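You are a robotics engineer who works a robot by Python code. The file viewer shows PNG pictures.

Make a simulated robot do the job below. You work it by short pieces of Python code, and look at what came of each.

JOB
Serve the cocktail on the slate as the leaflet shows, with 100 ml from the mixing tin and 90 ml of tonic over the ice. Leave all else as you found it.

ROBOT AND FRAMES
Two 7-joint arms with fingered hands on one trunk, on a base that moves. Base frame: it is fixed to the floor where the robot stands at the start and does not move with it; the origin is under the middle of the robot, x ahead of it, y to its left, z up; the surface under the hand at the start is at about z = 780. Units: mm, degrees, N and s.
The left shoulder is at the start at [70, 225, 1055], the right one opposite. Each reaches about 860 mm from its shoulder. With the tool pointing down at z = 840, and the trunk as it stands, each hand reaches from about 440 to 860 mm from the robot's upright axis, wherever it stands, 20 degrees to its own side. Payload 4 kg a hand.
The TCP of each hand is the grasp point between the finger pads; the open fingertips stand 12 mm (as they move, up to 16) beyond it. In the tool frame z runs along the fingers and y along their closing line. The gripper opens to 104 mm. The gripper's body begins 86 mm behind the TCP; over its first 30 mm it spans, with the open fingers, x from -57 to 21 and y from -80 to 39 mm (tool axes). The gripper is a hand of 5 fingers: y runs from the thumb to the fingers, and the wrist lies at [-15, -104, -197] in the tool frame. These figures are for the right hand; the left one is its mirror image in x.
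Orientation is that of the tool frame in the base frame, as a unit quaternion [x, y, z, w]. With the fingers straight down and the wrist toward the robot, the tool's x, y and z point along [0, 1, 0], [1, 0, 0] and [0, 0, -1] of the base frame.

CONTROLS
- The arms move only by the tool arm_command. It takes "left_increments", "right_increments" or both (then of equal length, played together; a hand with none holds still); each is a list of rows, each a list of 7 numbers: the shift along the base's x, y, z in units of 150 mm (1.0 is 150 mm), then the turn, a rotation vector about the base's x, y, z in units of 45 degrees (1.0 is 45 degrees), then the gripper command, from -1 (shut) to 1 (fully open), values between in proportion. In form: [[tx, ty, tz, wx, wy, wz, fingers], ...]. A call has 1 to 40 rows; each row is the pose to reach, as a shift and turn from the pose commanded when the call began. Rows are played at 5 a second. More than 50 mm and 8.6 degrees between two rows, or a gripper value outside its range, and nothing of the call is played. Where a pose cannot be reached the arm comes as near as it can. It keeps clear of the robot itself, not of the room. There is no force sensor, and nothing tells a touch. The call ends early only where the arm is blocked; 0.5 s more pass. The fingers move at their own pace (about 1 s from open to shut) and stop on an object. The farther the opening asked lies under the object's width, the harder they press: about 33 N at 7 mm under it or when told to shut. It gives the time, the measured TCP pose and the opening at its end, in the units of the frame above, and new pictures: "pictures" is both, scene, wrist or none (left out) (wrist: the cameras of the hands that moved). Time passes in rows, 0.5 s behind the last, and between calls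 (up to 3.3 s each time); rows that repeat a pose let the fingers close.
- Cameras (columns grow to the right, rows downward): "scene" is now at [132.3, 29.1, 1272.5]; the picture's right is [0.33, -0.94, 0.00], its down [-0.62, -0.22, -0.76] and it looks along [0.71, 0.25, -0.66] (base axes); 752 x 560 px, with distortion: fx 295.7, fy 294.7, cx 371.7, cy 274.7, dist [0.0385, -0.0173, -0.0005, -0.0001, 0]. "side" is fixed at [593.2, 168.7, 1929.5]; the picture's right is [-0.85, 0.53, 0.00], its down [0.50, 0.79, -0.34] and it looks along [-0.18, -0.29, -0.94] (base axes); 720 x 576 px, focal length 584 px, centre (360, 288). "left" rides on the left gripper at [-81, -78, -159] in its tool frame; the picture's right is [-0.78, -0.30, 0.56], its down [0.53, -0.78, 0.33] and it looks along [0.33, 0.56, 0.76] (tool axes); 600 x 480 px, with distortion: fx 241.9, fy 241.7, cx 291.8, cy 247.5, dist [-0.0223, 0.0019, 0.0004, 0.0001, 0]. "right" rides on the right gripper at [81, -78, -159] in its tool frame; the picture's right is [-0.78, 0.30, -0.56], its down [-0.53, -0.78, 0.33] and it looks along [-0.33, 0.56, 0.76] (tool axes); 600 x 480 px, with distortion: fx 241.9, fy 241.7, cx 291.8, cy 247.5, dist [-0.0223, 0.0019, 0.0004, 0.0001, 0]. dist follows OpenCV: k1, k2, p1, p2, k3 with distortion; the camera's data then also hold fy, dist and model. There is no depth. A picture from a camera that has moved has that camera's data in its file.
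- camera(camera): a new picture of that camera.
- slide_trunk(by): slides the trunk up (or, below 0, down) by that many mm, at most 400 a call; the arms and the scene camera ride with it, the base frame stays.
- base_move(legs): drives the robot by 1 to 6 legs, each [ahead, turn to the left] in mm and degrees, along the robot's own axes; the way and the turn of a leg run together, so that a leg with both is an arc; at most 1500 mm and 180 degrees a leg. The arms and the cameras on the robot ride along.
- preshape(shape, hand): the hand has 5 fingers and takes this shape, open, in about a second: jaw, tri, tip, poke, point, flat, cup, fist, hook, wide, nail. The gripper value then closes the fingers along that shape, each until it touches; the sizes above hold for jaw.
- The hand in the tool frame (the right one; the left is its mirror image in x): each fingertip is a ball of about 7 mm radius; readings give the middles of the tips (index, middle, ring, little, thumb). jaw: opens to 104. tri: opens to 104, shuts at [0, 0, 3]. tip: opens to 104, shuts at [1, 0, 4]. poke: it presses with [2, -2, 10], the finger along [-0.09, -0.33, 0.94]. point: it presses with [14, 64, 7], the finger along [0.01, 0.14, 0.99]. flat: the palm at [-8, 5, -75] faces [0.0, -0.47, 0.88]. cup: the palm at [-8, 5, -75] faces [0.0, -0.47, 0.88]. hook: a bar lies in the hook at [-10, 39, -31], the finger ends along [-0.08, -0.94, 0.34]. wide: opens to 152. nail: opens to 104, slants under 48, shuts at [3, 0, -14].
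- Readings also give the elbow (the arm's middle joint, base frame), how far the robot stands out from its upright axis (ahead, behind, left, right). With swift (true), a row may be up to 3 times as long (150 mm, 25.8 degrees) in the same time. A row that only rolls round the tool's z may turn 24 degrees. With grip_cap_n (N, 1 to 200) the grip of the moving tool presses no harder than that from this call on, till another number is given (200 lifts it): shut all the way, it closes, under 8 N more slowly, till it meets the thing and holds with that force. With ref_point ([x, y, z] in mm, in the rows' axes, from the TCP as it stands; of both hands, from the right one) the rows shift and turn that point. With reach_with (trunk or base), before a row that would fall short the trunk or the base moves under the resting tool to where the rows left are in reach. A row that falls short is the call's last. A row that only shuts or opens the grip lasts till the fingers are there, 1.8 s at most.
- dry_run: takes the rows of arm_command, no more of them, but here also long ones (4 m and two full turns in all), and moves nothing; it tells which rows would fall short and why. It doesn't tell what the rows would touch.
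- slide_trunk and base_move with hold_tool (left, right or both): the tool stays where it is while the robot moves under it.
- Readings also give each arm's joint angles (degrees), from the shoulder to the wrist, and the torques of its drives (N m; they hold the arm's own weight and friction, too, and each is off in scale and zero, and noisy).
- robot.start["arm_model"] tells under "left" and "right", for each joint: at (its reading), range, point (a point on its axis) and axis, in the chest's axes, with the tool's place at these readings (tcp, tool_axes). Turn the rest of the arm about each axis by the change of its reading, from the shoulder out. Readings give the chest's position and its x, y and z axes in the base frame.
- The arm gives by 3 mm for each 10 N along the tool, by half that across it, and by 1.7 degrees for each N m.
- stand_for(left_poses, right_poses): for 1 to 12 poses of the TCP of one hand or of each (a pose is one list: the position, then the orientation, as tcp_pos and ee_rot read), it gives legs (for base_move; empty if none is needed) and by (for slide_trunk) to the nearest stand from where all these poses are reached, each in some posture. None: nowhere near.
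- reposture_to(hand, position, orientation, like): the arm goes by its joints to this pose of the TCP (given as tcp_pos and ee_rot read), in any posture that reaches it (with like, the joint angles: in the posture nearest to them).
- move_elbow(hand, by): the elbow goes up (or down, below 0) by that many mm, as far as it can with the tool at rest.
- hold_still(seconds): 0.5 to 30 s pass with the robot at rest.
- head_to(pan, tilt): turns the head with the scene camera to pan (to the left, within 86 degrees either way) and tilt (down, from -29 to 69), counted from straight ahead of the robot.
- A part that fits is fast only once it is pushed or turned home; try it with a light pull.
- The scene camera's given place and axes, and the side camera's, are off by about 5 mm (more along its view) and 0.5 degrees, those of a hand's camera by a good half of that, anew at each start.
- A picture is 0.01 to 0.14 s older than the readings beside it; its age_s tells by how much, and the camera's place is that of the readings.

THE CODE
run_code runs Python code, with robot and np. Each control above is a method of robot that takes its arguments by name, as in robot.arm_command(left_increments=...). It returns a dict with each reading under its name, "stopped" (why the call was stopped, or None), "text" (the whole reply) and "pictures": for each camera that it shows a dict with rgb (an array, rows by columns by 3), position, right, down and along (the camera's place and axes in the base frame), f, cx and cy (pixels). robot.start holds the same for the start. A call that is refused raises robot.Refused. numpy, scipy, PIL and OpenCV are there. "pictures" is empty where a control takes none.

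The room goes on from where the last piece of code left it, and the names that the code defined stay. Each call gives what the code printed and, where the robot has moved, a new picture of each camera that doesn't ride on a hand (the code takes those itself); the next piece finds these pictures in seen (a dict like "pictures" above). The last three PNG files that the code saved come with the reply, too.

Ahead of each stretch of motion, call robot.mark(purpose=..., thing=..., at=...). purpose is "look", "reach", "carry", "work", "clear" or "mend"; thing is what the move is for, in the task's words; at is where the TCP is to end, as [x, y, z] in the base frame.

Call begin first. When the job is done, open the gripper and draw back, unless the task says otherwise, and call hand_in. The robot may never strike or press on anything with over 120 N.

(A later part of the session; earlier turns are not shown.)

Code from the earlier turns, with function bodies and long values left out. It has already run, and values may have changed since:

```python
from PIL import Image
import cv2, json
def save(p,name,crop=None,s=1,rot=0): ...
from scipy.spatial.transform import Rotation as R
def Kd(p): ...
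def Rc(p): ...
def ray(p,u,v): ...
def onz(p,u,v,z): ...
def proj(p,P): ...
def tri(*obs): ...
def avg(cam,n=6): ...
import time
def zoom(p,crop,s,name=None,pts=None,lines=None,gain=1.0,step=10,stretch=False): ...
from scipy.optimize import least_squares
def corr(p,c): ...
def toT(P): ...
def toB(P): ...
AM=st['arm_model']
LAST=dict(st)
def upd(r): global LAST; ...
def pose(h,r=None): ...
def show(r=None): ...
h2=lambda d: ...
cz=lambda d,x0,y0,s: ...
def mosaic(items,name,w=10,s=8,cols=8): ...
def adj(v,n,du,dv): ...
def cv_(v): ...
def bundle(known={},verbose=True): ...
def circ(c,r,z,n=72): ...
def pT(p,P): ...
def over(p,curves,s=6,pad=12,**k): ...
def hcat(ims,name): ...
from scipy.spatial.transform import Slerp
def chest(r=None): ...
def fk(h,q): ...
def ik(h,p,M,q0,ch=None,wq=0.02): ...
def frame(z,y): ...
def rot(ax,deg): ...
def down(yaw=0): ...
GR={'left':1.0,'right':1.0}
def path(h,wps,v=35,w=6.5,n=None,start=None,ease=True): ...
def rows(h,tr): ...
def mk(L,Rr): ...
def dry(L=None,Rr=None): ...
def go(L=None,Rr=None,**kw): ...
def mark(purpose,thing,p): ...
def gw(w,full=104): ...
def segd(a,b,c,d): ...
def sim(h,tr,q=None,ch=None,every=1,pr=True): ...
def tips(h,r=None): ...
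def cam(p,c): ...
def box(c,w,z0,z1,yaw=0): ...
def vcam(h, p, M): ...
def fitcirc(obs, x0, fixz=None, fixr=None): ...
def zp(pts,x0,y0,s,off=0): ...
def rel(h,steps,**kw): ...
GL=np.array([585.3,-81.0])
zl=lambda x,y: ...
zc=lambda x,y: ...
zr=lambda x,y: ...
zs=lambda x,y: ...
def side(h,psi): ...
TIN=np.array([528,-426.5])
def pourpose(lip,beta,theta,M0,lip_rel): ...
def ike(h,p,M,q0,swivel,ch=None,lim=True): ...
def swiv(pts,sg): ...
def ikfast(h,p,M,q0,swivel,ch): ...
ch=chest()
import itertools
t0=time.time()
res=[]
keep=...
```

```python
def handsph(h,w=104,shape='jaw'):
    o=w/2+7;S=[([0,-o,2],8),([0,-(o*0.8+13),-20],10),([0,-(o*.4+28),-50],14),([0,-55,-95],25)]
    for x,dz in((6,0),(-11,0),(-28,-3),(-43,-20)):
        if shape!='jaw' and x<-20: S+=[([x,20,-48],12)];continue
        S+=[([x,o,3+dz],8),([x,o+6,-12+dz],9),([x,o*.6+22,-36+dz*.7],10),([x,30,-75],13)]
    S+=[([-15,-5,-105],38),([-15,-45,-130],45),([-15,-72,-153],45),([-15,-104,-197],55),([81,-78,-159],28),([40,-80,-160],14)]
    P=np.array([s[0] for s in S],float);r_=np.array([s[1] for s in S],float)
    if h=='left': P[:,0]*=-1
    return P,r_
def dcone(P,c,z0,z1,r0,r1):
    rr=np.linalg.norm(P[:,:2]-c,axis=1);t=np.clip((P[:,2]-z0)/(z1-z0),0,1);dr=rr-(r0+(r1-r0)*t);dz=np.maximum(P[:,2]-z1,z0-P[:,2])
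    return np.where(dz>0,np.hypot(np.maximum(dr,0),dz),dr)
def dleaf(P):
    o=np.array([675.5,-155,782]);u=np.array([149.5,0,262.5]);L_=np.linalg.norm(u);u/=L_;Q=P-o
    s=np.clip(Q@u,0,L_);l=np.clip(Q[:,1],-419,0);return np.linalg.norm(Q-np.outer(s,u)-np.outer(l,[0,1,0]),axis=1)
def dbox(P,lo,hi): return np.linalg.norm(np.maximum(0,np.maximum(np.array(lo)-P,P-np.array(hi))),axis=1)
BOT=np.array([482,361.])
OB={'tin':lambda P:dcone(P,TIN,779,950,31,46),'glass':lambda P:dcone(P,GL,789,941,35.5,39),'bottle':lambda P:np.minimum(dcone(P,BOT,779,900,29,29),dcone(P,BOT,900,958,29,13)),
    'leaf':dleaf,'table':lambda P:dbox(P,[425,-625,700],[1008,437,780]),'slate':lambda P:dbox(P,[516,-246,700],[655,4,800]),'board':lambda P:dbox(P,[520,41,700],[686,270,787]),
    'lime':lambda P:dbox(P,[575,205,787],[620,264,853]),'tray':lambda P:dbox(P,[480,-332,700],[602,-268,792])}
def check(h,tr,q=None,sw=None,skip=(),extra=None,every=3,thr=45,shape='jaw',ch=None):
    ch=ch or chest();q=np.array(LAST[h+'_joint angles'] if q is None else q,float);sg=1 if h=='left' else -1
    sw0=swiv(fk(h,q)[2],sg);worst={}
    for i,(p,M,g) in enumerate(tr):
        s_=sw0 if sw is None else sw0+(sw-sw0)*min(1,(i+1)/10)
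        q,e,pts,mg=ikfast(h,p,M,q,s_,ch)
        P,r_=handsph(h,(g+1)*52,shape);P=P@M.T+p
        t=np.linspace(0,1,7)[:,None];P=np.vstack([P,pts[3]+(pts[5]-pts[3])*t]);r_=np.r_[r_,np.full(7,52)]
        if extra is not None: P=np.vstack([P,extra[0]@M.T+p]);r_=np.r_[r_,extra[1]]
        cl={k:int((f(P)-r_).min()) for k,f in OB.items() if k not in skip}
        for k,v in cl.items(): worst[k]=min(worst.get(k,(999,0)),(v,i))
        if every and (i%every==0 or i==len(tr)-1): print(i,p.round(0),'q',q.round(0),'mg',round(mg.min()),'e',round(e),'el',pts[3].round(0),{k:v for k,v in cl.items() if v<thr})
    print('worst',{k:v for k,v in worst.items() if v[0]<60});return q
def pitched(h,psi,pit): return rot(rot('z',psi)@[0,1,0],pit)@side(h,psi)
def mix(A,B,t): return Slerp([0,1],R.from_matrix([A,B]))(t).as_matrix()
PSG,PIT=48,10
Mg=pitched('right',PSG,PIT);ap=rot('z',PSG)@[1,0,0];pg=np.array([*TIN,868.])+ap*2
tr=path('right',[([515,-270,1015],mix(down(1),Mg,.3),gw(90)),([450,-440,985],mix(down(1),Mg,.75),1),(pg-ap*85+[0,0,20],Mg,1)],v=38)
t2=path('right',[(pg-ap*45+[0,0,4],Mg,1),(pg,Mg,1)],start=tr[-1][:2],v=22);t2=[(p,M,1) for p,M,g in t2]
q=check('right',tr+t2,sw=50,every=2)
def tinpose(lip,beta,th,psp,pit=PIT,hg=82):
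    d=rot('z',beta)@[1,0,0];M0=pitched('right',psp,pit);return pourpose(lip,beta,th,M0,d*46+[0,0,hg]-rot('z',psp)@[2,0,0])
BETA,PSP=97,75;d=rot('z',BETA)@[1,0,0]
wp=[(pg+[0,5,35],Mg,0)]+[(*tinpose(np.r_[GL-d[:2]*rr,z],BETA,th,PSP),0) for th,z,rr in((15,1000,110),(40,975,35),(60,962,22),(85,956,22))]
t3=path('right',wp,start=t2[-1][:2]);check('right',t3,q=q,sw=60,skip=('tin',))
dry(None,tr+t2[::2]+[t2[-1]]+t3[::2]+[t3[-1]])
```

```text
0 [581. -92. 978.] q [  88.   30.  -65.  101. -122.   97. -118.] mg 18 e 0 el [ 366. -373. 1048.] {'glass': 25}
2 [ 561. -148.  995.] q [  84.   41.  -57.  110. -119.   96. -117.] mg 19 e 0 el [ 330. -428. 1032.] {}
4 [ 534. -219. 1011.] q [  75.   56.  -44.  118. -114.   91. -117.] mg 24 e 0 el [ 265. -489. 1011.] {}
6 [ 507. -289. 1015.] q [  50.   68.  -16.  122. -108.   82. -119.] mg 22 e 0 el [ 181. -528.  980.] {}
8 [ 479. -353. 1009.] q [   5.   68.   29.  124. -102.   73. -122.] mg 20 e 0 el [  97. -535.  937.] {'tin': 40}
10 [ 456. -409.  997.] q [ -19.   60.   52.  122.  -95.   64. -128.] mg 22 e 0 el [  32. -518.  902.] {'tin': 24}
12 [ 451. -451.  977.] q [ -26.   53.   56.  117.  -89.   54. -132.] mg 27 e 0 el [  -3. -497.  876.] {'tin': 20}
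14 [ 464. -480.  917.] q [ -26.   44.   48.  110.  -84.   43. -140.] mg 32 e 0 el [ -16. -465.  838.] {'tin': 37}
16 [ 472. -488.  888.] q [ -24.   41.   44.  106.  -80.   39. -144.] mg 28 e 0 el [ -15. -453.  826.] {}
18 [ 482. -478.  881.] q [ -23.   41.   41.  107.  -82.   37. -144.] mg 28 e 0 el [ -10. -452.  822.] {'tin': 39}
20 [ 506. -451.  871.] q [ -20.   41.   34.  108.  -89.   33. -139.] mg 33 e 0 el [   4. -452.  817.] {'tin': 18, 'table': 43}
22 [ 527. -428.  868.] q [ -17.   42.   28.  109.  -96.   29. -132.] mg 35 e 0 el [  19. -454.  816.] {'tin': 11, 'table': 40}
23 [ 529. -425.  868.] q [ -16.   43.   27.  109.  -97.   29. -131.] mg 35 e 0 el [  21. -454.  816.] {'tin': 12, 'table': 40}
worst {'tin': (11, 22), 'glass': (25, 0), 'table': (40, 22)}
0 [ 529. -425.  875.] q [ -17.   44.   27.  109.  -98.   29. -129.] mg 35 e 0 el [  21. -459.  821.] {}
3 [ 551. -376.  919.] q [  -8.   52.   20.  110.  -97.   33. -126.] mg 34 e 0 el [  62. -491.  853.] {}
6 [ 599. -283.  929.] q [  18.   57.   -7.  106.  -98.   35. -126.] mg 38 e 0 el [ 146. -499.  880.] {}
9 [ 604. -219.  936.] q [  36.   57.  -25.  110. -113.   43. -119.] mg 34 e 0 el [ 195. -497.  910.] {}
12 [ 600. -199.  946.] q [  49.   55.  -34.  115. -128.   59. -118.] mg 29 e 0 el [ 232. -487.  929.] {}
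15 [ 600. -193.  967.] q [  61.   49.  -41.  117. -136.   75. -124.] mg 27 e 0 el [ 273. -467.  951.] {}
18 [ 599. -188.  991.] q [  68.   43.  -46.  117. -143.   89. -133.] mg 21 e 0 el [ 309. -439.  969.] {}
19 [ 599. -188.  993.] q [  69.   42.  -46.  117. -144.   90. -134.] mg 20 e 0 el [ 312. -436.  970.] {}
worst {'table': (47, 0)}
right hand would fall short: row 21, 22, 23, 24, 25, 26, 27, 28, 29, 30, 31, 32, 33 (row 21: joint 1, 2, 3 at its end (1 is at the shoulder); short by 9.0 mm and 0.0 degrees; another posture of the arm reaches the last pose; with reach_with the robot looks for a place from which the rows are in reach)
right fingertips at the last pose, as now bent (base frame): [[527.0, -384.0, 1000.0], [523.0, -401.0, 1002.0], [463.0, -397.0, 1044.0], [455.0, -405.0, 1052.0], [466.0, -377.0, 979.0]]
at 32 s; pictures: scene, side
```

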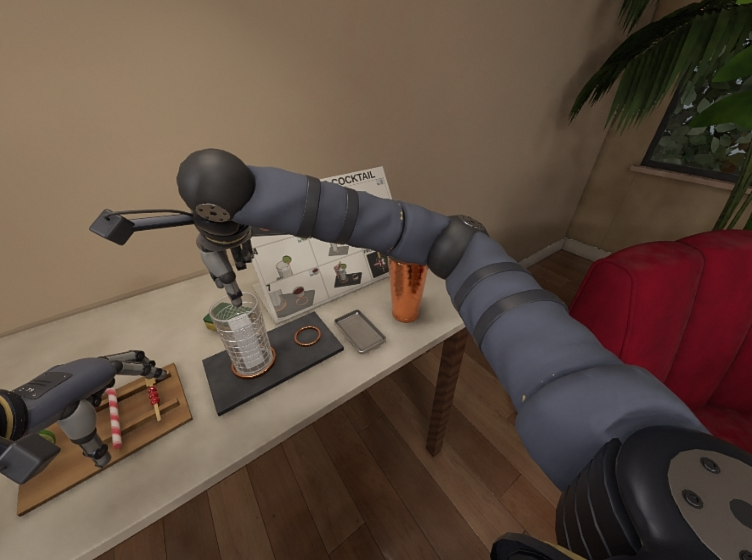

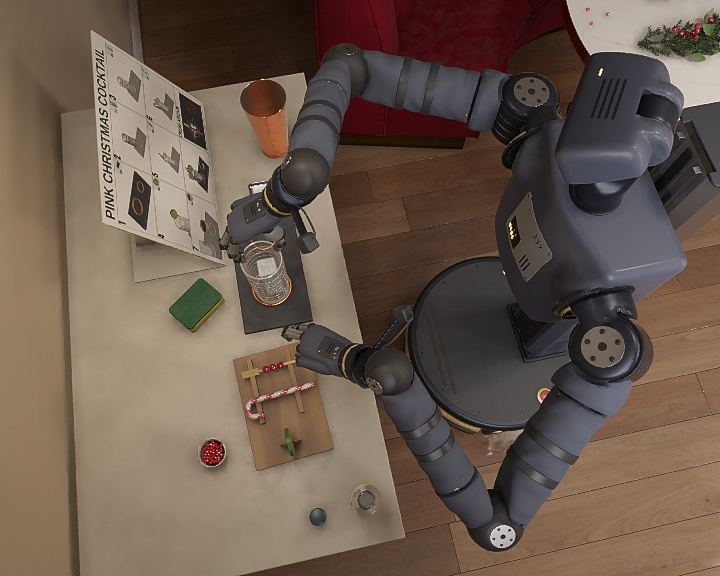

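```python
def greedy(h,tr,q,ch=None,every=4,W=None,pr=True):
    ch=ch or chest();c,C=ch;m=AM[h];sg=1 if h=='left' else -1;q=np.array(q,float)
    A=np.array(m['axis']);A=A/np.linalg.norm(A,axis=1)[:,None];P0=np.array(m['point']);at=np.array(m['at']);tcp=np.array(m['tcp']);TA=np.array(m['tool_axes']).T;rg=np.array(m['range']);mm=99
    for k,(p,M,g) in enumerate(tr):
        pl=C.T@(np.array(p)-c);Ml=C.T@M
        for it in range(40):
            Rs=R.from_rotvec(A*np.radians(q-at)[:,None]).as_matrix();Rm=np.eye(3);t=np.zeros(3);pts=np.zeros((7,3));ax=np.zeros((7,3))
            for i in range(7):
                pts[i]=Rm@P0[i]+t;ax[i]=Rm@A[i];t=t+Rm@(P0[i]-Rs[i]@P0[i]);Rm=Rm@Rs[i]
            a=Rm@tcp+t;err=np.r_[pl-a,200*R.from_matrix(Ml@(Rm@TA).T).as_rotvec()]
            if np.linalg.norm(err)<0.3: break
            J=np.r_[np.cross(ax,a-pts).T,200*ax.T];dq=np.degrees(J.T@np.linalg.solve(J@J.T+25*np.eye(6),err));q+=dq*min(1,4/np.abs(dq).max())
        mg=np.minimum(q-rg[:,0],rg[:,1]-q).min();mm=min(mm,mg)
        if pr and (k%every==0 or k==len(tr)-1): print(k,q.round(0),'sw',round(swiv(pts,sg)),'mg',round(mg),'el',(C@pts[3]+c).round(0))
    return q,mm
p,M=pose('right')
for sw in(75,60,50,40):
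    q,e,pts,mg=ikfast('right',p,M,LAST['right_joint angles'],sw,ch);print('start',sw,q.round(0),pts[3].round(0))
    greedy('right',tr+t2+t3,q,every=7)
```

```text
start 75 [  90.   29.  -68.  100. -121.   96. -118.] [ 368. -368. 1057.]
0 [  90.   30.  -68.  101. -121.   96. -118.] sw 75 mg 19 el [ 364. -376. 1056.]
7 [  70.   90.  -48.  124.  -97.   56. -116.] sw 79 mg 20 el [  87. -555. 1057.]
14 [ 115.  117. -122.  110.  -34.   16. -172.] sw 87 mg 0 el [ -49. -526.  982.]
21 [ 141.  115. -154.  108.  -29.    4. -180.] sw 83 mg -8 el [   3. -528.  936.]
28 [ 180.   95. -192.  109.  -24.    2. -178.] sw 94 mg -45 el [  90. -553. 1017.]
35 [ 283.  112. -286.  114. -127.   28.  -89.] sw 96 mg -139 el [ 212. -522. 1077.]
42 [ 299.  129. -289.  117. -129.   63. -106.] sw 103 mg -142 el [ 267. -470. 1152.]
43 [ 300.  130. -289.  117. -129.   64. -106.] sw 103 mg -142 el [ 269. -467. 1154.]
start 60 [  79.   24.  -53.  100. -132.  105. -125.] [ 376. -342. 1003.]
0 [  79.   25.  -52.  101. -131.  105. -125.] sw 60 mg 10 el [ 373. -349. 1002.]
7 [  25.   75.    5.  124. -103.   72. -119.] sw 61 mg 20 el [ 123. -544.  982.]
14 [  -3.   28.   53.  110. -100.   69. -140.] sw 20 mg 32 el [  69. -396.  766.]
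21 [   1.   19.   43.  108. -108.   60. -142.] sw 14 mg 30 el [  93. -346.  742.]
28 [  13.   26.   28.  109. -112.   65. -137.] sw 16 mg 35 el [ 154. -375.  767.]
35 [  34.   30.   -4.  114. -133.   76. -136.] sw 27 mg 30 el [ 246. -387.  820.]
42 [  58.   32.  -30.  117. -152.   97. -146.] sw 43 mg 12 el [ 321. -390.  911.]
43 [  58.   32.  -31.  117. -153.   97. -146.] sw 44 mg 11 el [ 323. -389.  914.]
start 50 [  73.   19.  -45.  100. -140.  111. -131.] [ 378. -317.  972.]
0 [  73.   20.  -44.  101. -139.  111. -131.] sw 50 mg 4 el [ 376. -323.  970.]
7 [  34.   49.   13.  124. -116.   98. -128.] sw 30 mg 17 el [ 205. -477.  884.]
14 [  11.   20.   59.  110. -109.   84. -144.] sw 1 mg 28 el [ 137. -354.  752.]
21 [  13.    9.   52.  108. -116.   75. -149.] sw -5 mg 23 el [ 154. -291.  736.]
28 [  22.   13.   37.  109. -121.   80. -144.] sw -3 mg 28 el [ 203. -308.  758.]
35 [  34.   16.    6.  114. -140.   86. -147.] sw 9 mg 24 el [ 263. -315.  796.]
42 [  53.   22.  -21.  117. -160.  101. -156.] sw 31 mg 4 el [ 326. -344.  878.]
43 [  53.   23.  -21.  117. -160.  102. -156.] sw 31 mg 4 el [ 328. -344.  881.]
start 40 [  68.   13.  -36.  100. -149.  116. -138.] [ 378. -287.  944.]
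0 [  68.   14.  -35.  101. -148.  116. -138.] sw 39 mg -1 el [ 376. -293.  942.]
7 [  40.   34.   19.  124. -126.  113. -137.] sw 12 mg 2 el [ 259. -414.  854.]
14 [  23.   14.   65.  110. -118.   97. -150.] sw -15 mg 18 el [ 199. -321.  760.]
21 [  23.    2.   61.  108. -124.   86. -155.] sw -21 mg 17 el [ 209. -253.  750.]
28 [  30.    3.   46.  109. -129.   91. -152.] sw -20 mg 20 el [ 248. -255.  772.]
35 [  36.    3.   15.  114. -148.   94. -158.] sw -6 mg 14 el [ 280. -248.  794.]
42 [  50.   12.  -12.  117. -169.  104. -167.] sw 18 mg -5 el [ 329. -291.  854.]
43 [  50.   13.  -13.  117. -169.  105. -167.] sw 19 mg -5 el [ 331. -292.  857.]
at 32 s; pictures: none, as the robot has not moved
```

```python
mark('reach','mixing tin',pg)
r=upd(robot.move_elbow(hand='right',by=-50));show()
r=upd(robot.preshape(shape='jaw',hand='right'));GR['right']=1.0;show()
tr=path('right',[([515,-270,1015],mix(down(1),Mg,.3),1),([445,-440,990],mix(down(1),Mg,.75),1),(pg-ap*85+[0,0,20],Mg,1)],v=38)
greedy('right',tr+t2+t3,LAST['right_joint angles'],every=7)
check('right',tr+t2,sw=35,every=0)
dry(None,tr+t2[::2]+[t2[-1]]+t3[::2]+[t3[-1]])
```

```text
t 33.5 base [0.8, -0.6, -20.3] chest [0.2, -0.3, 1047.3]
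left [514.5  89.5 883.2] z [0.16, -0.13, -0.98] y [0.75, -0.63, 0.21] w 95.2 tri q [54.1, 41.5, -44.9, 122.2, 55.2, -74.5, 23.5] el [286.6 432.  907.3]
right [583.6 -84.6 974.9] z [0.0, 0.0, -1.0] y [1.0, 0.02, 0.0] w 49.7 tri q [81.7, 24.9, -56.2, 99.5, -128.8, 103.7, -123.5] el [ 374.9 -346.5 1014.2]
t 34.4 base [0.8, -0.6, -20.3] chest [-0.0, -0.2, 1047.3]
left [514.3  89.6 883.5] z [0.16, -0.13, -0.98] y [0.75, -0.63, 0.21] w 95.2 tri q [54.1, 41.5, -44.9, 122.2, 55.2, -74.5, 23.5] el [286.6 432.  907.3]
right [583.4 -84.6 975.1] z [0.0, 0.0, -1.0] y [1.0, 0.02, 0.0] w 98.3 jaw q [81.7, 24.9, -56.3, 99.5, -128.8, 103.6, -123.5] el [ 374.9 -346.5 1014.2]
0 [  81.   26.  -56.  101. -129.  104. -123.] sw 63 mg 11 el [ 372. -355. 1013.]
7 [  43.   80.  -16.  123. -102.   68. -116.] sw 68 mg 21 el [ 127. -550. 1016.]
14 [  97.  116. -104.  114.  -34.   16. -169.] sw 92 mg 3 el [ -56. -530. 1027.]
21 [ 136.  116. -148.  108.  -24.    7. -185.] sw 84 mg -13 el [ -10. -528.  940.]
28 [ 142.   99. -155.  111.  -19.    2. -183.] sw 92 mg -11 el [  59. -553. 1004.]
35 [ 322.  135. -345.  112.  -46.  -16. -143.] sw 135 mg -198 el [ 229. -457. 1222.]
42 [ 338.  187. -363.  117.  -23.  -19. -153.] sw -173 mg -216 el [ 209. -189. 1345.]
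44 [ 340.  192. -364.  117.  -21.  -17. -154.] sw -167 mg -217 el [ 201. -160. 1344.]
worst {'tin': (11, 23), 'glass': (29, 0), 'table': (40, 23)}
every row is in reach
right fingertips at the last pose, as now bent (base frame): [[549.0, -393.0, 1011.0], [547.0, -410.0, 1012.0], [534.0, -423.0, 1012.0], [520.0, -435.0, 1027.0], [443.0, -371.0, 969.0]]
at 34 s; pictures: scene, side
```

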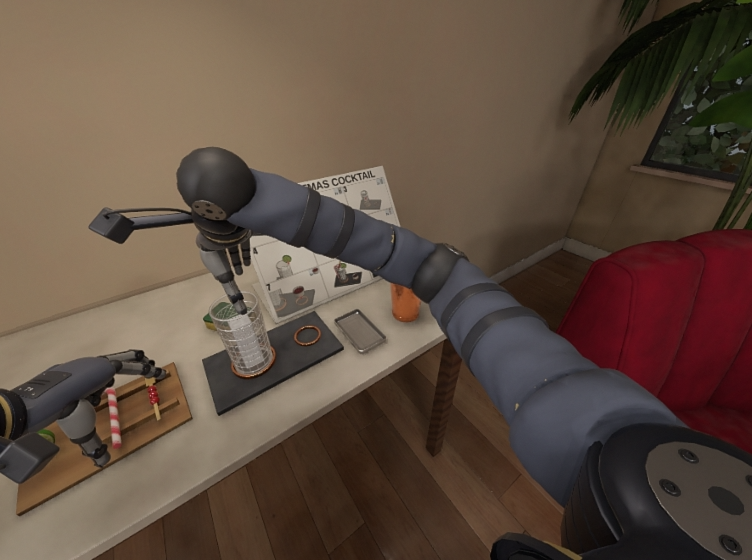

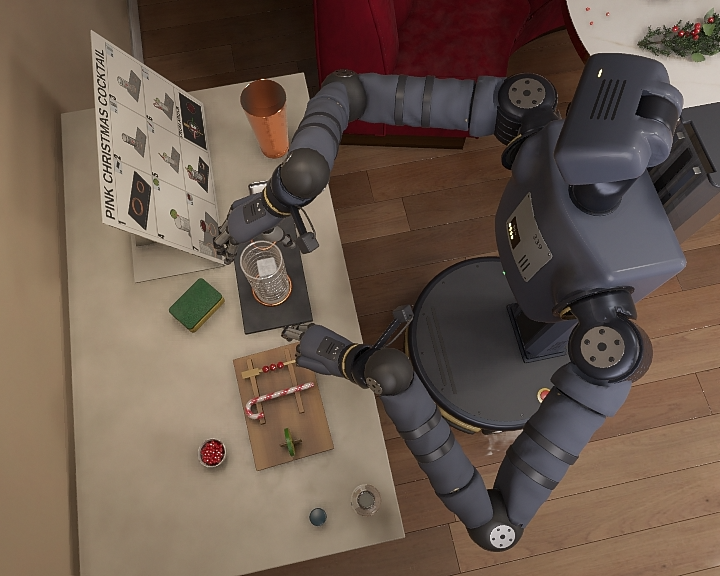

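```python
for i,(p,M,g) in enumerate(tr):
    q=vcam('right',p,M);c=toT(q['position'])
    print(i,p.round(0),'cam',c.round(0),pT(q,[[*TIN,950],[698,-365,821],[698,-495,821],[742,-495,899]]).round().tolist(),'tin view angle',round(np.degrees(np.arctan2(np.linalg.norm(c[:2]-TIN),c[2]-950))))
```

```text
0 [581. -91. 977.] cam [ 504.  -17. 1134.] [[482.0, 470.0], [377.0, 326.0], [418.0, 353.0], [456.0, 329.0]] tin view angle 66
1 [ 574. -111.  984.] cam [ 496.  -42. 1142.] [[479.0, 455.0], [372.0, 317.0], [417.0, 344.0], [453.0, 318.0]] tin view angle 64
2 [ 562. -144.  994.] cam [ 482.  -83. 1155.] [[471.0, 430.0], [364.0, 304.0], [413.0, 329.0], [446.0, 299.0]] tin view angle 59
3 [ 550. -178. 1003.] cam [ 468. -126. 1165.] [[460.0, 404.0], [354.0, 292.0], [407.0, 315.0], [437.0, 282.0]] tin view angle 55
4 [ 537. -211. 1010.] cam [ 452. -168. 1173.] [[445.0, 379.0], [343.0, 281.0], [400.0, 301.0], [426.0, 265.0]] tin view angle 50
5 [ 524. -246. 1014.] cam [ 436. -212. 1178.] [[428.0, 355.0], [331.0, 271.0], [392.0, 288.0], [413.0, 248.0]] tin view angle 46
6 [ 512. -279. 1015.] cam [ 419. -255. 1179.] [[409.0, 331.0], [320.0, 264.0], [383.0, 275.0], [400.0, 233.0]] tin view angle 42
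7 [ 498. -309. 1014.] cam [ 401. -297. 1176.] [[390.0, 309.0], [310.0, 258.0], [375.0, 264.0], [385.0, 219.0]] tin view angle 39
8 [ 484. -339. 1012.] cam [ 381. -337. 1171.] [[366.0, 290.0], [299.0, 254.0], [364.0, 254.0], [369.0, 208.0]] tin view angle 38
9 [ 469. -367. 1008.] cam [ 361. -376. 1163.] [[341.0, 275.0], [288.0, 253.0], [353.0, 246.0], [352.0, 201.0]] tin view angle 39
10 [ 457. -394. 1003.] cam [ 343. -413. 1153.] [[318.0, 266.0], [279.0, 254.0], [342.0, 241.0], [335.0, 197.0]] tin view angle 42
11 [ 449. -418.  998.] cam [ 328. -445. 1141.] [[297.0, 263.0], [271.0, 258.0], [333.0, 240.0], [320.0, 196.0]] tin view angle 46
12 [ 445. -438.  991.] cam [ 318. -473. 1127.] [[279.0, 265.0], [266.0, 265.0], [325.0, 240.0], [308.0, 199.0]] tin view angle 50
13 [ 447. -455.  976.] cam [ 314. -496. 1105.] [[263.0, 269.0], [262.0, 272.0], [318.0, 241.0], [296.0, 201.0]] tin view angle 56
14 [ 453. -470.  948.] cam [ 314. -517. 1068.] [[238.0, 268.0], [254.0, 277.0], [309.0, 239.0], [282.0, 200.0]] tin view angle 63
15 [ 463. -481.  915.] cam [ 318. -532. 1025.] [[207.0, 268.0], [245.0, 281.0], [298.0, 236.0], [265.0, 198.0]] tin view angle 72
16 [ 470. -487.  895.] cam [ 321. -540. 1000.] [[185.0, 269.0], [239.0, 284.0], [290.0, 234.0], [255.0, 197.0]] tin view angle 78
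17 [ 472. -488.  888.] cam [ 323. -542.  991.] [[178.0, 269.0], [236.0, 285.0], [288.0, 234.0], [251.0, 197.0]] tin view angle 80
at 34 s; pictures: none, as the robot has not moved
```

```python
r=go(None,tr)
print('swivel',swiv(fk('right',LAST['right_joint angles'])[2],-1))
R11=avg('right',3);C11=avg('scene',3);S11=avg('side',2);L11=avg('left',3)
cs=[circ(TIN,46,950),circ(TIN,31,779),circ(TIN,38.8,868)]
zoom(R11,(80,100,420,420),3,'a.png',lines=[pT(cam(R11,'right'),c) for c in cs],pts=pT(cam(R11,'right'),tips('right')),step=50)
def rect(p,c,l0,l1,s0,s1,k):
    o=np.array([675.5,-155,782]);u=np.array([149.5,0,262.5]);u/=np.linalg.norm(u)
    S_,L_=np.meshgrid(np.arange(s1,s0,-1/k),np.arange(l0,l1,1/k),indexing='ij')
    P=o+S_[...,None]*u+L_[...,None]*np.array([0,-1,0]);uv=pT(cam(p,c),P.reshape(-1,3)).reshape(*S_.shape,2)-0.5
    return Image.fromarray(cv2.remap(p['rgb'],uv[...,0].astype(np.float32),uv[...,1].astype(np.float32),cv2.INTER_LANCZOS4))
rect(L11,'left',130,425,-5,195,4.5).save('b.png')
rect(R11,'right',130,425,-5,195,4.5).save('c.png')
```

```text
right err [-0.2  0.5 -0.9] [-0.2 -0.1  0.1]
t 38.6 base [0.9, -0.6, -20.3] chest [-0.1, 0.1, 1050.0]
left [514.1  89.7 883.7] z [0.16, -0.13, -0.98] y [0.75, -0.63, 0.21] w 95.2 tri q [53.9, 41.7, -45.2, 122.2, 55.1, -74.1, 23.6] el [286.  434.5 911.5]
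right [ 472.3 -487.7  887.1] z [0.66, 0.73, -0.18] y [0.74, -0.67, 0.0] w 98.1 jaw q [133.1, 123.0, -136.8, 106.4, -43.3, 18.5, -167.9] el [ -41.4 -508.3  922.1]
swivel 77.61279372139047
at 40 s; pictures: scene, side, a.png, b.png, c.png
```

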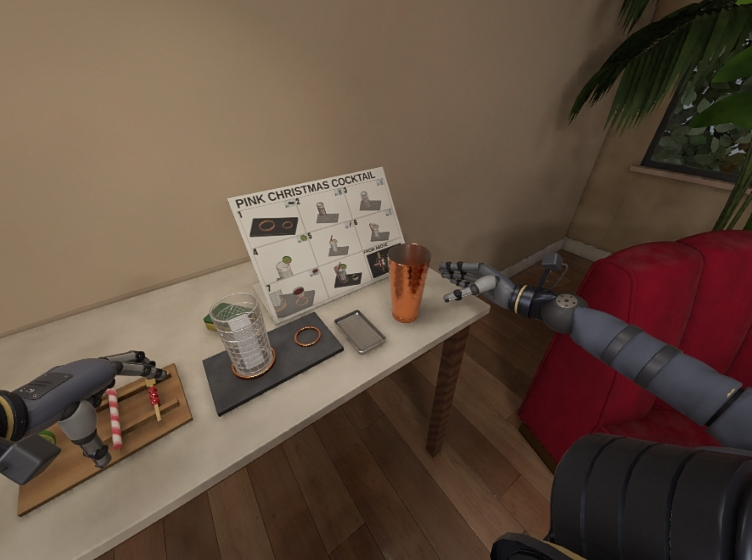

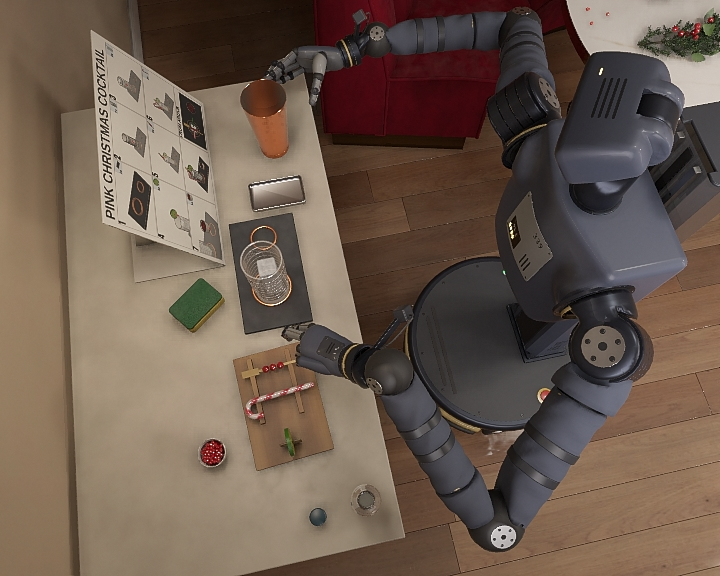

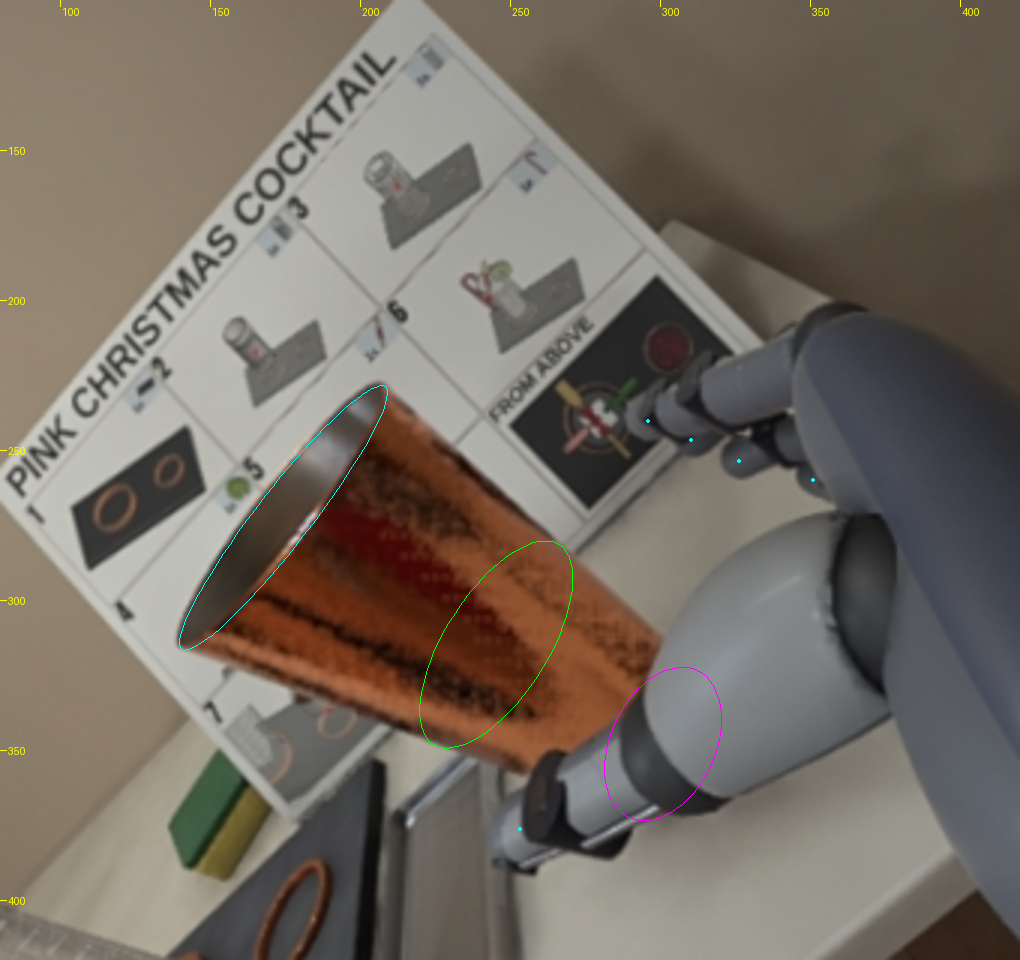

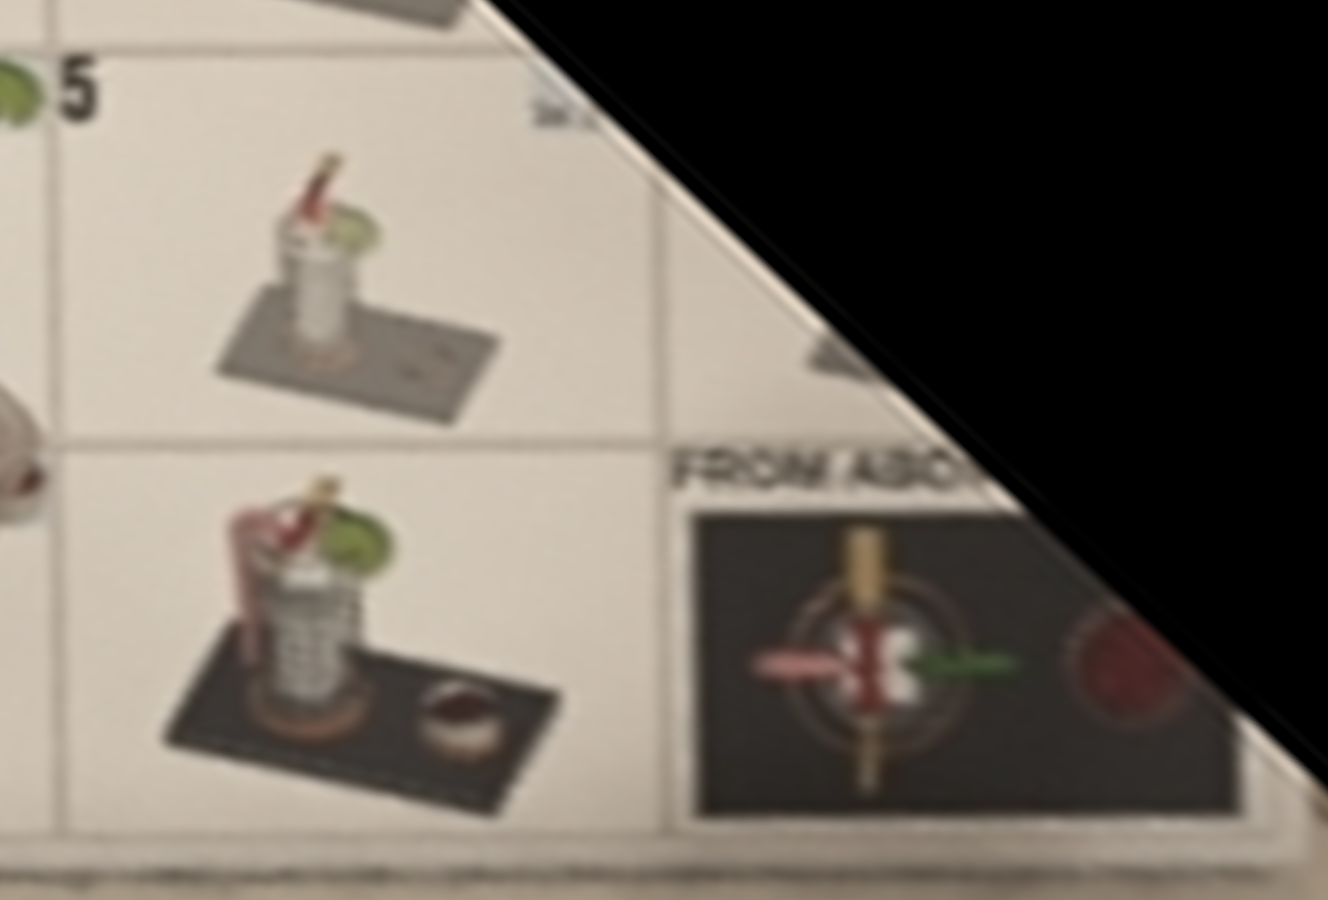

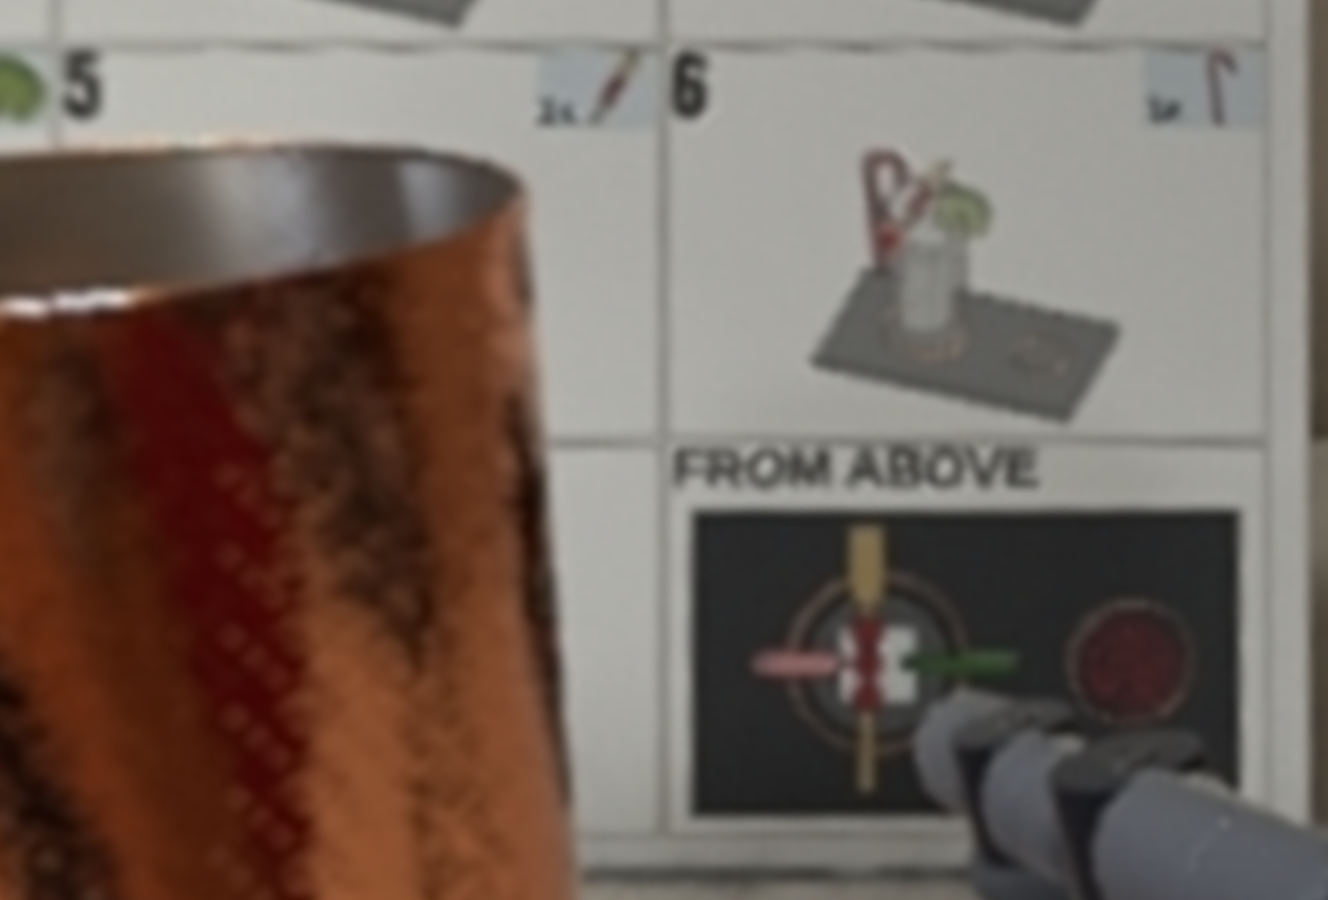

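```python
ch=chest();q0=np.array(LAST['right_joint angles'])
for psi,pit in((48,10),(40,15),(35,20)):
    for sw in(65,72,80,88):
        q,e,pts,mg=ikfast('right',pg,pitched('right',psi,pit),q0,sw,ch);print(psi,pit,sw,q.round(0),round(e),round(mg.min()))
t2=path('right',[(pg-ap*45+[0,0,4],Mg,1),(pg,Mg,1)],v=22)
t3=path('right',wp,start=t2[-1][:2])
dry(None,t2+t3)
print(len(t2),len(t3))
qg=np.array([-24,41,44,106,-80,39,-144.])
for t in np.linspace(0,1,9):
    a,B,pts=fk('right',q0+(qg-q0)*t);print(round(t,2),ch[1]@a+ch[0],(ch[1]@B)[:,2].round(2),(ch[1]@pts[3]+ch[0]).round())
```

```text
48 10 65 [ 156.  127. -157.  109.  -91.   16. -129.] 0 -10
48 10 72 [ 153.  122. -158.  108.  -86.   11. -130.] 0 -11
48 10 80 [ 148.  116. -159.  108.  -71.    4. -141.] 0 -12
48 10 88 [ 142.  110. -158.  108.   64.    3. -271.] 0 -99
40 15 65 [ 155.  127. -156.  116. -138.   21.  -83.] 0 -9
40 15 72 [ 151.  121. -157.  116. -148.   17.  -69.] 0 -10
40 15 80 [ 145.  115. -157.  116. -167.   15.  -46.] 0 -10
40 15 88 [ 138.  109. -155.  116.  -10.  -15. -198.] 0 -26
35 20 65 [ 156.  125. -157.  120. -152.   31.  -70.] 0 -10
35 20 72 [ 151.  120. -157.  120. -159.   28.  -59.] 0 -10
35 20 80 [ 146.  114. -156.  120. -169.   26.  -44.] 0 -9
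35 20 88 [ 137.  108. -153.  120. -179.   26.  -28.] 0 -15
right hand would fall short: row 5, 6, 7, 8, 9, 10, 11, 12, 13, 14, 15, 16, 17, 18, 19, 20, 21, 22, 23, 24, 25, 26 (row 5: joint 1, 2, 3 at its end (1 is at the shoulder); short by 5.0 mm and 0.0 degrees; another posture of the arm reaches the last pose; with reach_with the robot looks for a place from which the rows are in reach)
right fingertips at the last pose, as now bent (base frame): [[547.0, -394.0, 1010.0], [546.0, -411.0, 1013.0], [540.0, -426.0, 1018.0], [526.0, -436.0, 1034.0], [444.0, -371.0, 970.0]]
6 20
0.0 [ 471.7 -488.4  888.5] [ 0.7  0.7 -0.2] [ -43. -509.  924.]
0.12 [ 481.4 -497.6  948.6] [ 0.6  0.7 -0.4] [ -28. -537.  998.]
0.25 [ 515.4 -448.   990.7] [ 0.5  0.7 -0.5] [  18. -552. 1046.]
0.38 [ 547.4 -368.8 1007.2] [ 0.3  0.7 -0.6] [  77. -556. 1055.]
0.5 [ 563.5 -296.2 1010. ] [ 0.2  0.8 -0.5] [ 127. -550. 1026.]
0.62 [ 567.8 -262.5 1007.7] [ 0.2  0.9 -0.4] [ 148. -536.  969.]
0.75 [ 565.6 -287.2  992.8] [ 0.3  0.9 -0.3] [ 131. -515.  903.]
0.88 [ 543.9 -370.8  951.8] [ 0.4  0.9 -0.2] [  73. -487.  848.]
1.0 [ 471.8 -493.9  890.4] [ 0.7  0.7 -0.2] [ -15. -452.  825.]
at 42 s; pictures: scene, side
```

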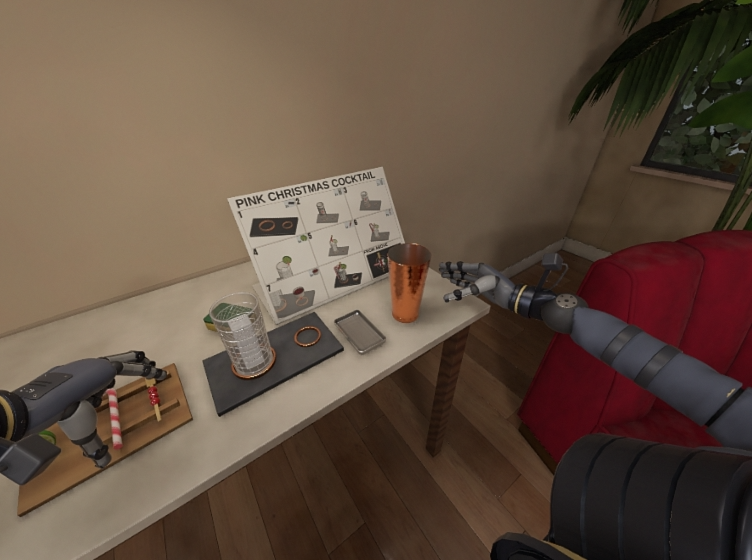

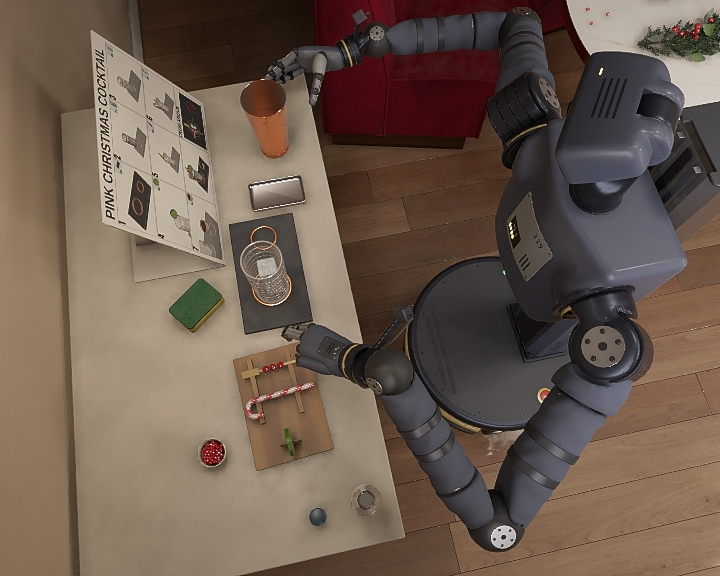

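```python
for k in(8,7,6,5):
    back=path('right',[([448,-455,985],tr[13][1],1),tr[10],tr[k]],v=42,w=7.5)
    q,mm=greedy('right',back,q0,pr=False);pts=fk('right',q)[2];print(k,len(back),q.round(0),round(swiv(pts,-1)),round(mm),(ch[1]@pts[3]+ch[0]).round())
    for sw in(55,45):
        q1,e,pts,mg=ikfast('right',*back[-1][:2],q,sw,ch)
        fw=path('right',[([445,-440,990],mix(down(1),Mg,.75),1),(pg-ap*85+[0,0,20],Mg,1)],v=38,start=back[-1][:2])
        q2,m2=greedy('right',fw+t2,q1,pr=False);q3,m3=greedy('right',t3,q2,pr=False)
        print('   sw',sw,q1.round(0),pts[3].round(),'->',q2.round(0),round(swiv(fk('right',q2)[2],-1)),round(m2),'->',q3.round(0),round(m3))
```

```text
8 9 [  89.   95.  -70.  124.  -94.   51. -117.] 80 5 [  58. -555. 1057.]
   sw 55 [ 192.  110. -159.  124. -103.   73. -121.] [ 110. -539.  953.] -> [ 183.  162. -139.  109. -110.   59. -141.] 13 -20 -> [ 238.  149. -210.  117. -153.   97. -147.] -68
   sw 45 [ 199.  117. -161.  124. -107.   82. -123.] [ 136. -521.  918.] -> [ 186.  166. -136.  109. -113.   64. -144.] 6 -27 -> [ 236.  151. -207.  117. -155.   99. -150.] -66
7 10 [  90.   87.  -68.  123.  -99.   60. -115.] 78 5 [ 107. -554. 1058.]
   sw 55 [  36.   69.   -2.  123. -107.   80. -120.] [ 156. -532.  964.] -> [   5.   16.   42.  108. -112.   62. -143.] 9 20 -> [  57.   30.  -29.  117. -154.   98. -148.] 10
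   sw 45 [  36.   60.    3.  123. -111.   88. -123.] [ 182. -512.  930.] -> [   8.   12.   45.  108. -114.   67. -145.] 3 20 -> [  55.   27.  -26.  117. -157.  100. -151.] 7
6 11 [  92.   78.  -67.  122. -102.   68. -114.] 77 5 [ 157. -544. 1060.]
   sw 55 [  53.   64.  -19.  122. -111.   86. -119.] [ 203. -518.  974.] -> [   3.   18.   41.  108. -110.   59. -142.] 12 19 -> [  58.   31.  -30.  117. -153.   97. -147.] 11
   sw 45 [  49.   55.  -10.  122. -115.   95. -123.] [ 226. -495.  940.] -> [   9.   12.   46.  108. -114.   67. -145.] 2 19 -> [  55.   27.  -25.  117. -157.  100. -152.] 7
5 12 [  94.   69.  -68.  120. -105.   74. -113.] 77 5 [ 204. -527. 1066.]
   sw 55 [  63.   57.  -29.  120. -115.   93. -119.] [ 247. -495.  981.] -> [ 145.  113. -158.  109.  -23.    1. -186.] 84 -14 -> [ 339.  191. -363.  117.  -20.  -18. -156.] -216
   sw 45 [  58.   49.  -19.  120. -120.  100. -123.] [ 268. -470.  948.] -> [   9.   12.   46.  108. -115.   68. -145.] 2 15 -> [  55.   26.  -25.  117. -157.  100. -152.] 7
at 42 s; pictures: none, as the robot has not moved
```

```python
back=path('right',[([448,-462,975],tr[13][1],1),tr[10],tr[6]],v=42,w=7.5)
check('right',back,every=0)
mark('mend','mixing tin',tr[6][0])
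r=go(None,back)
R12=avg('right',2)
r=upd(robot.move_elbow(hand='right',by=-100));show()
print('swivel',swiv(fk('right',LAST['right_joint angles'])[2],-1))
fw=path('right',[([445,-440,990],mix(down(1),Mg,.75),1),(pg-ap*85+[0,0,20],Mg,1),(pg-ap*45+[0,0,4],Mg,1)],v=38)
t2=path('right',[(pg,Mg,1)],v=20,start=fw[-1][:2])
greedy('right',fw+t2+t3,LAST['right_joint angles'],every=6)
check('right',fw+t2,sw=30,every=0)
print(len(fw),len(t2),len(t3))
dry(None,fw+t2+t3)
save(R12,'a.png',None,2)
```

```text
worst {'tin': (21, 4)}
right err [-0.2  0.   1.8] [ 0.2  0.1 -0. ]
t 44.3 base [0.8, -0.6, -20.3] chest [-0.0, -0.0, 1049.5]
left [513.5  89.1 883.1] z [0.17, -0.12, -0.98] y [0.75, -0.63, 0.21] w 95.2 tri q [54.0, 41.7, -45.2, 122.2, 55.1, -74.2, 23.6] el [286.  433.4 911.6]
right [ 511.4 -278.5 1016.7] z [0.19, 0.4, -0.9] y [0.97, -0.21, 0.12] w 98.1 jaw q [95.8, 78.2, -71.3, 121.6, -101.4, 67.1, -113.6] el [ 158.5 -542.7 1067. ]
t 46.5 base [0.8, -0.6, -20.3] chest [0.2, 0.4, 1047.9]
left [513.2  89.2 883. ] z [0.16, -0.13, -0.98] y [0.75, -0.63, 0.21] w 95.2 tri q [54.0, 41.5, -44.8, 122.2, 55.2, -74.6, 23.5] el [287.  432.4 909.3]
right [ 511.1 -278.9 1016.8] z [0.19, 0.4, -0.9] y [0.97, -0.21, 0.12] w 98.1 jaw q [52.4, 61.9, -16.3, 121.5, -111.1, 88.6, -120.0] el [ 210.3 -515.1  967. ]
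swivel 52.450957067537566
0 [  50.   64.  -14.  122. -110.   87. -120.] sw 53 mg 22 el [ 197. -518.  966.]
6 [   1.   42.   52.  119. -101.   81. -132.] sw 24 mg 25 el [  87. -459.  815.]
12 [   2.   19.   48.  107. -105.   65. -144.] sw 12 mg 28 el [  94. -346.  741.]
18 [   5.   17.   42.  109. -112.   62. -141.] sw 10 mg 31 el [ 111. -332.  738.]
24 [  22.   23.   18.  106. -116.   69. -139.] sw 13 mg 33 el [ 201. -361.  777.]
30 [  36.   28.   -6.  115. -137.   81. -139.] sw 26 mg 27 el [ 259. -380.  826.]
36 [  57.   30.  -28.  117. -153.   98. -147.] sw 41 mg 11 el [ 322. -383.  904.]
37 [  58.   30.  -29.  117. -154.   98. -148.] sw 42 mg 10 el [ 324. -382.  907.]
worst {'tin': (11, 16), 'table': (40, 16)}
13 5 20
every row is in reach
right fingertips at the last pose, as now bent (base frame): [[548.0, -393.0, 1008.0], [547.0, -411.0, 1011.0], [541.0, -425.0, 1016.0], [527.0, -435.0, 1033.0], [444.0, -371.0, 968.0]]
at 47 s; pictures: scene, side, a.png
```

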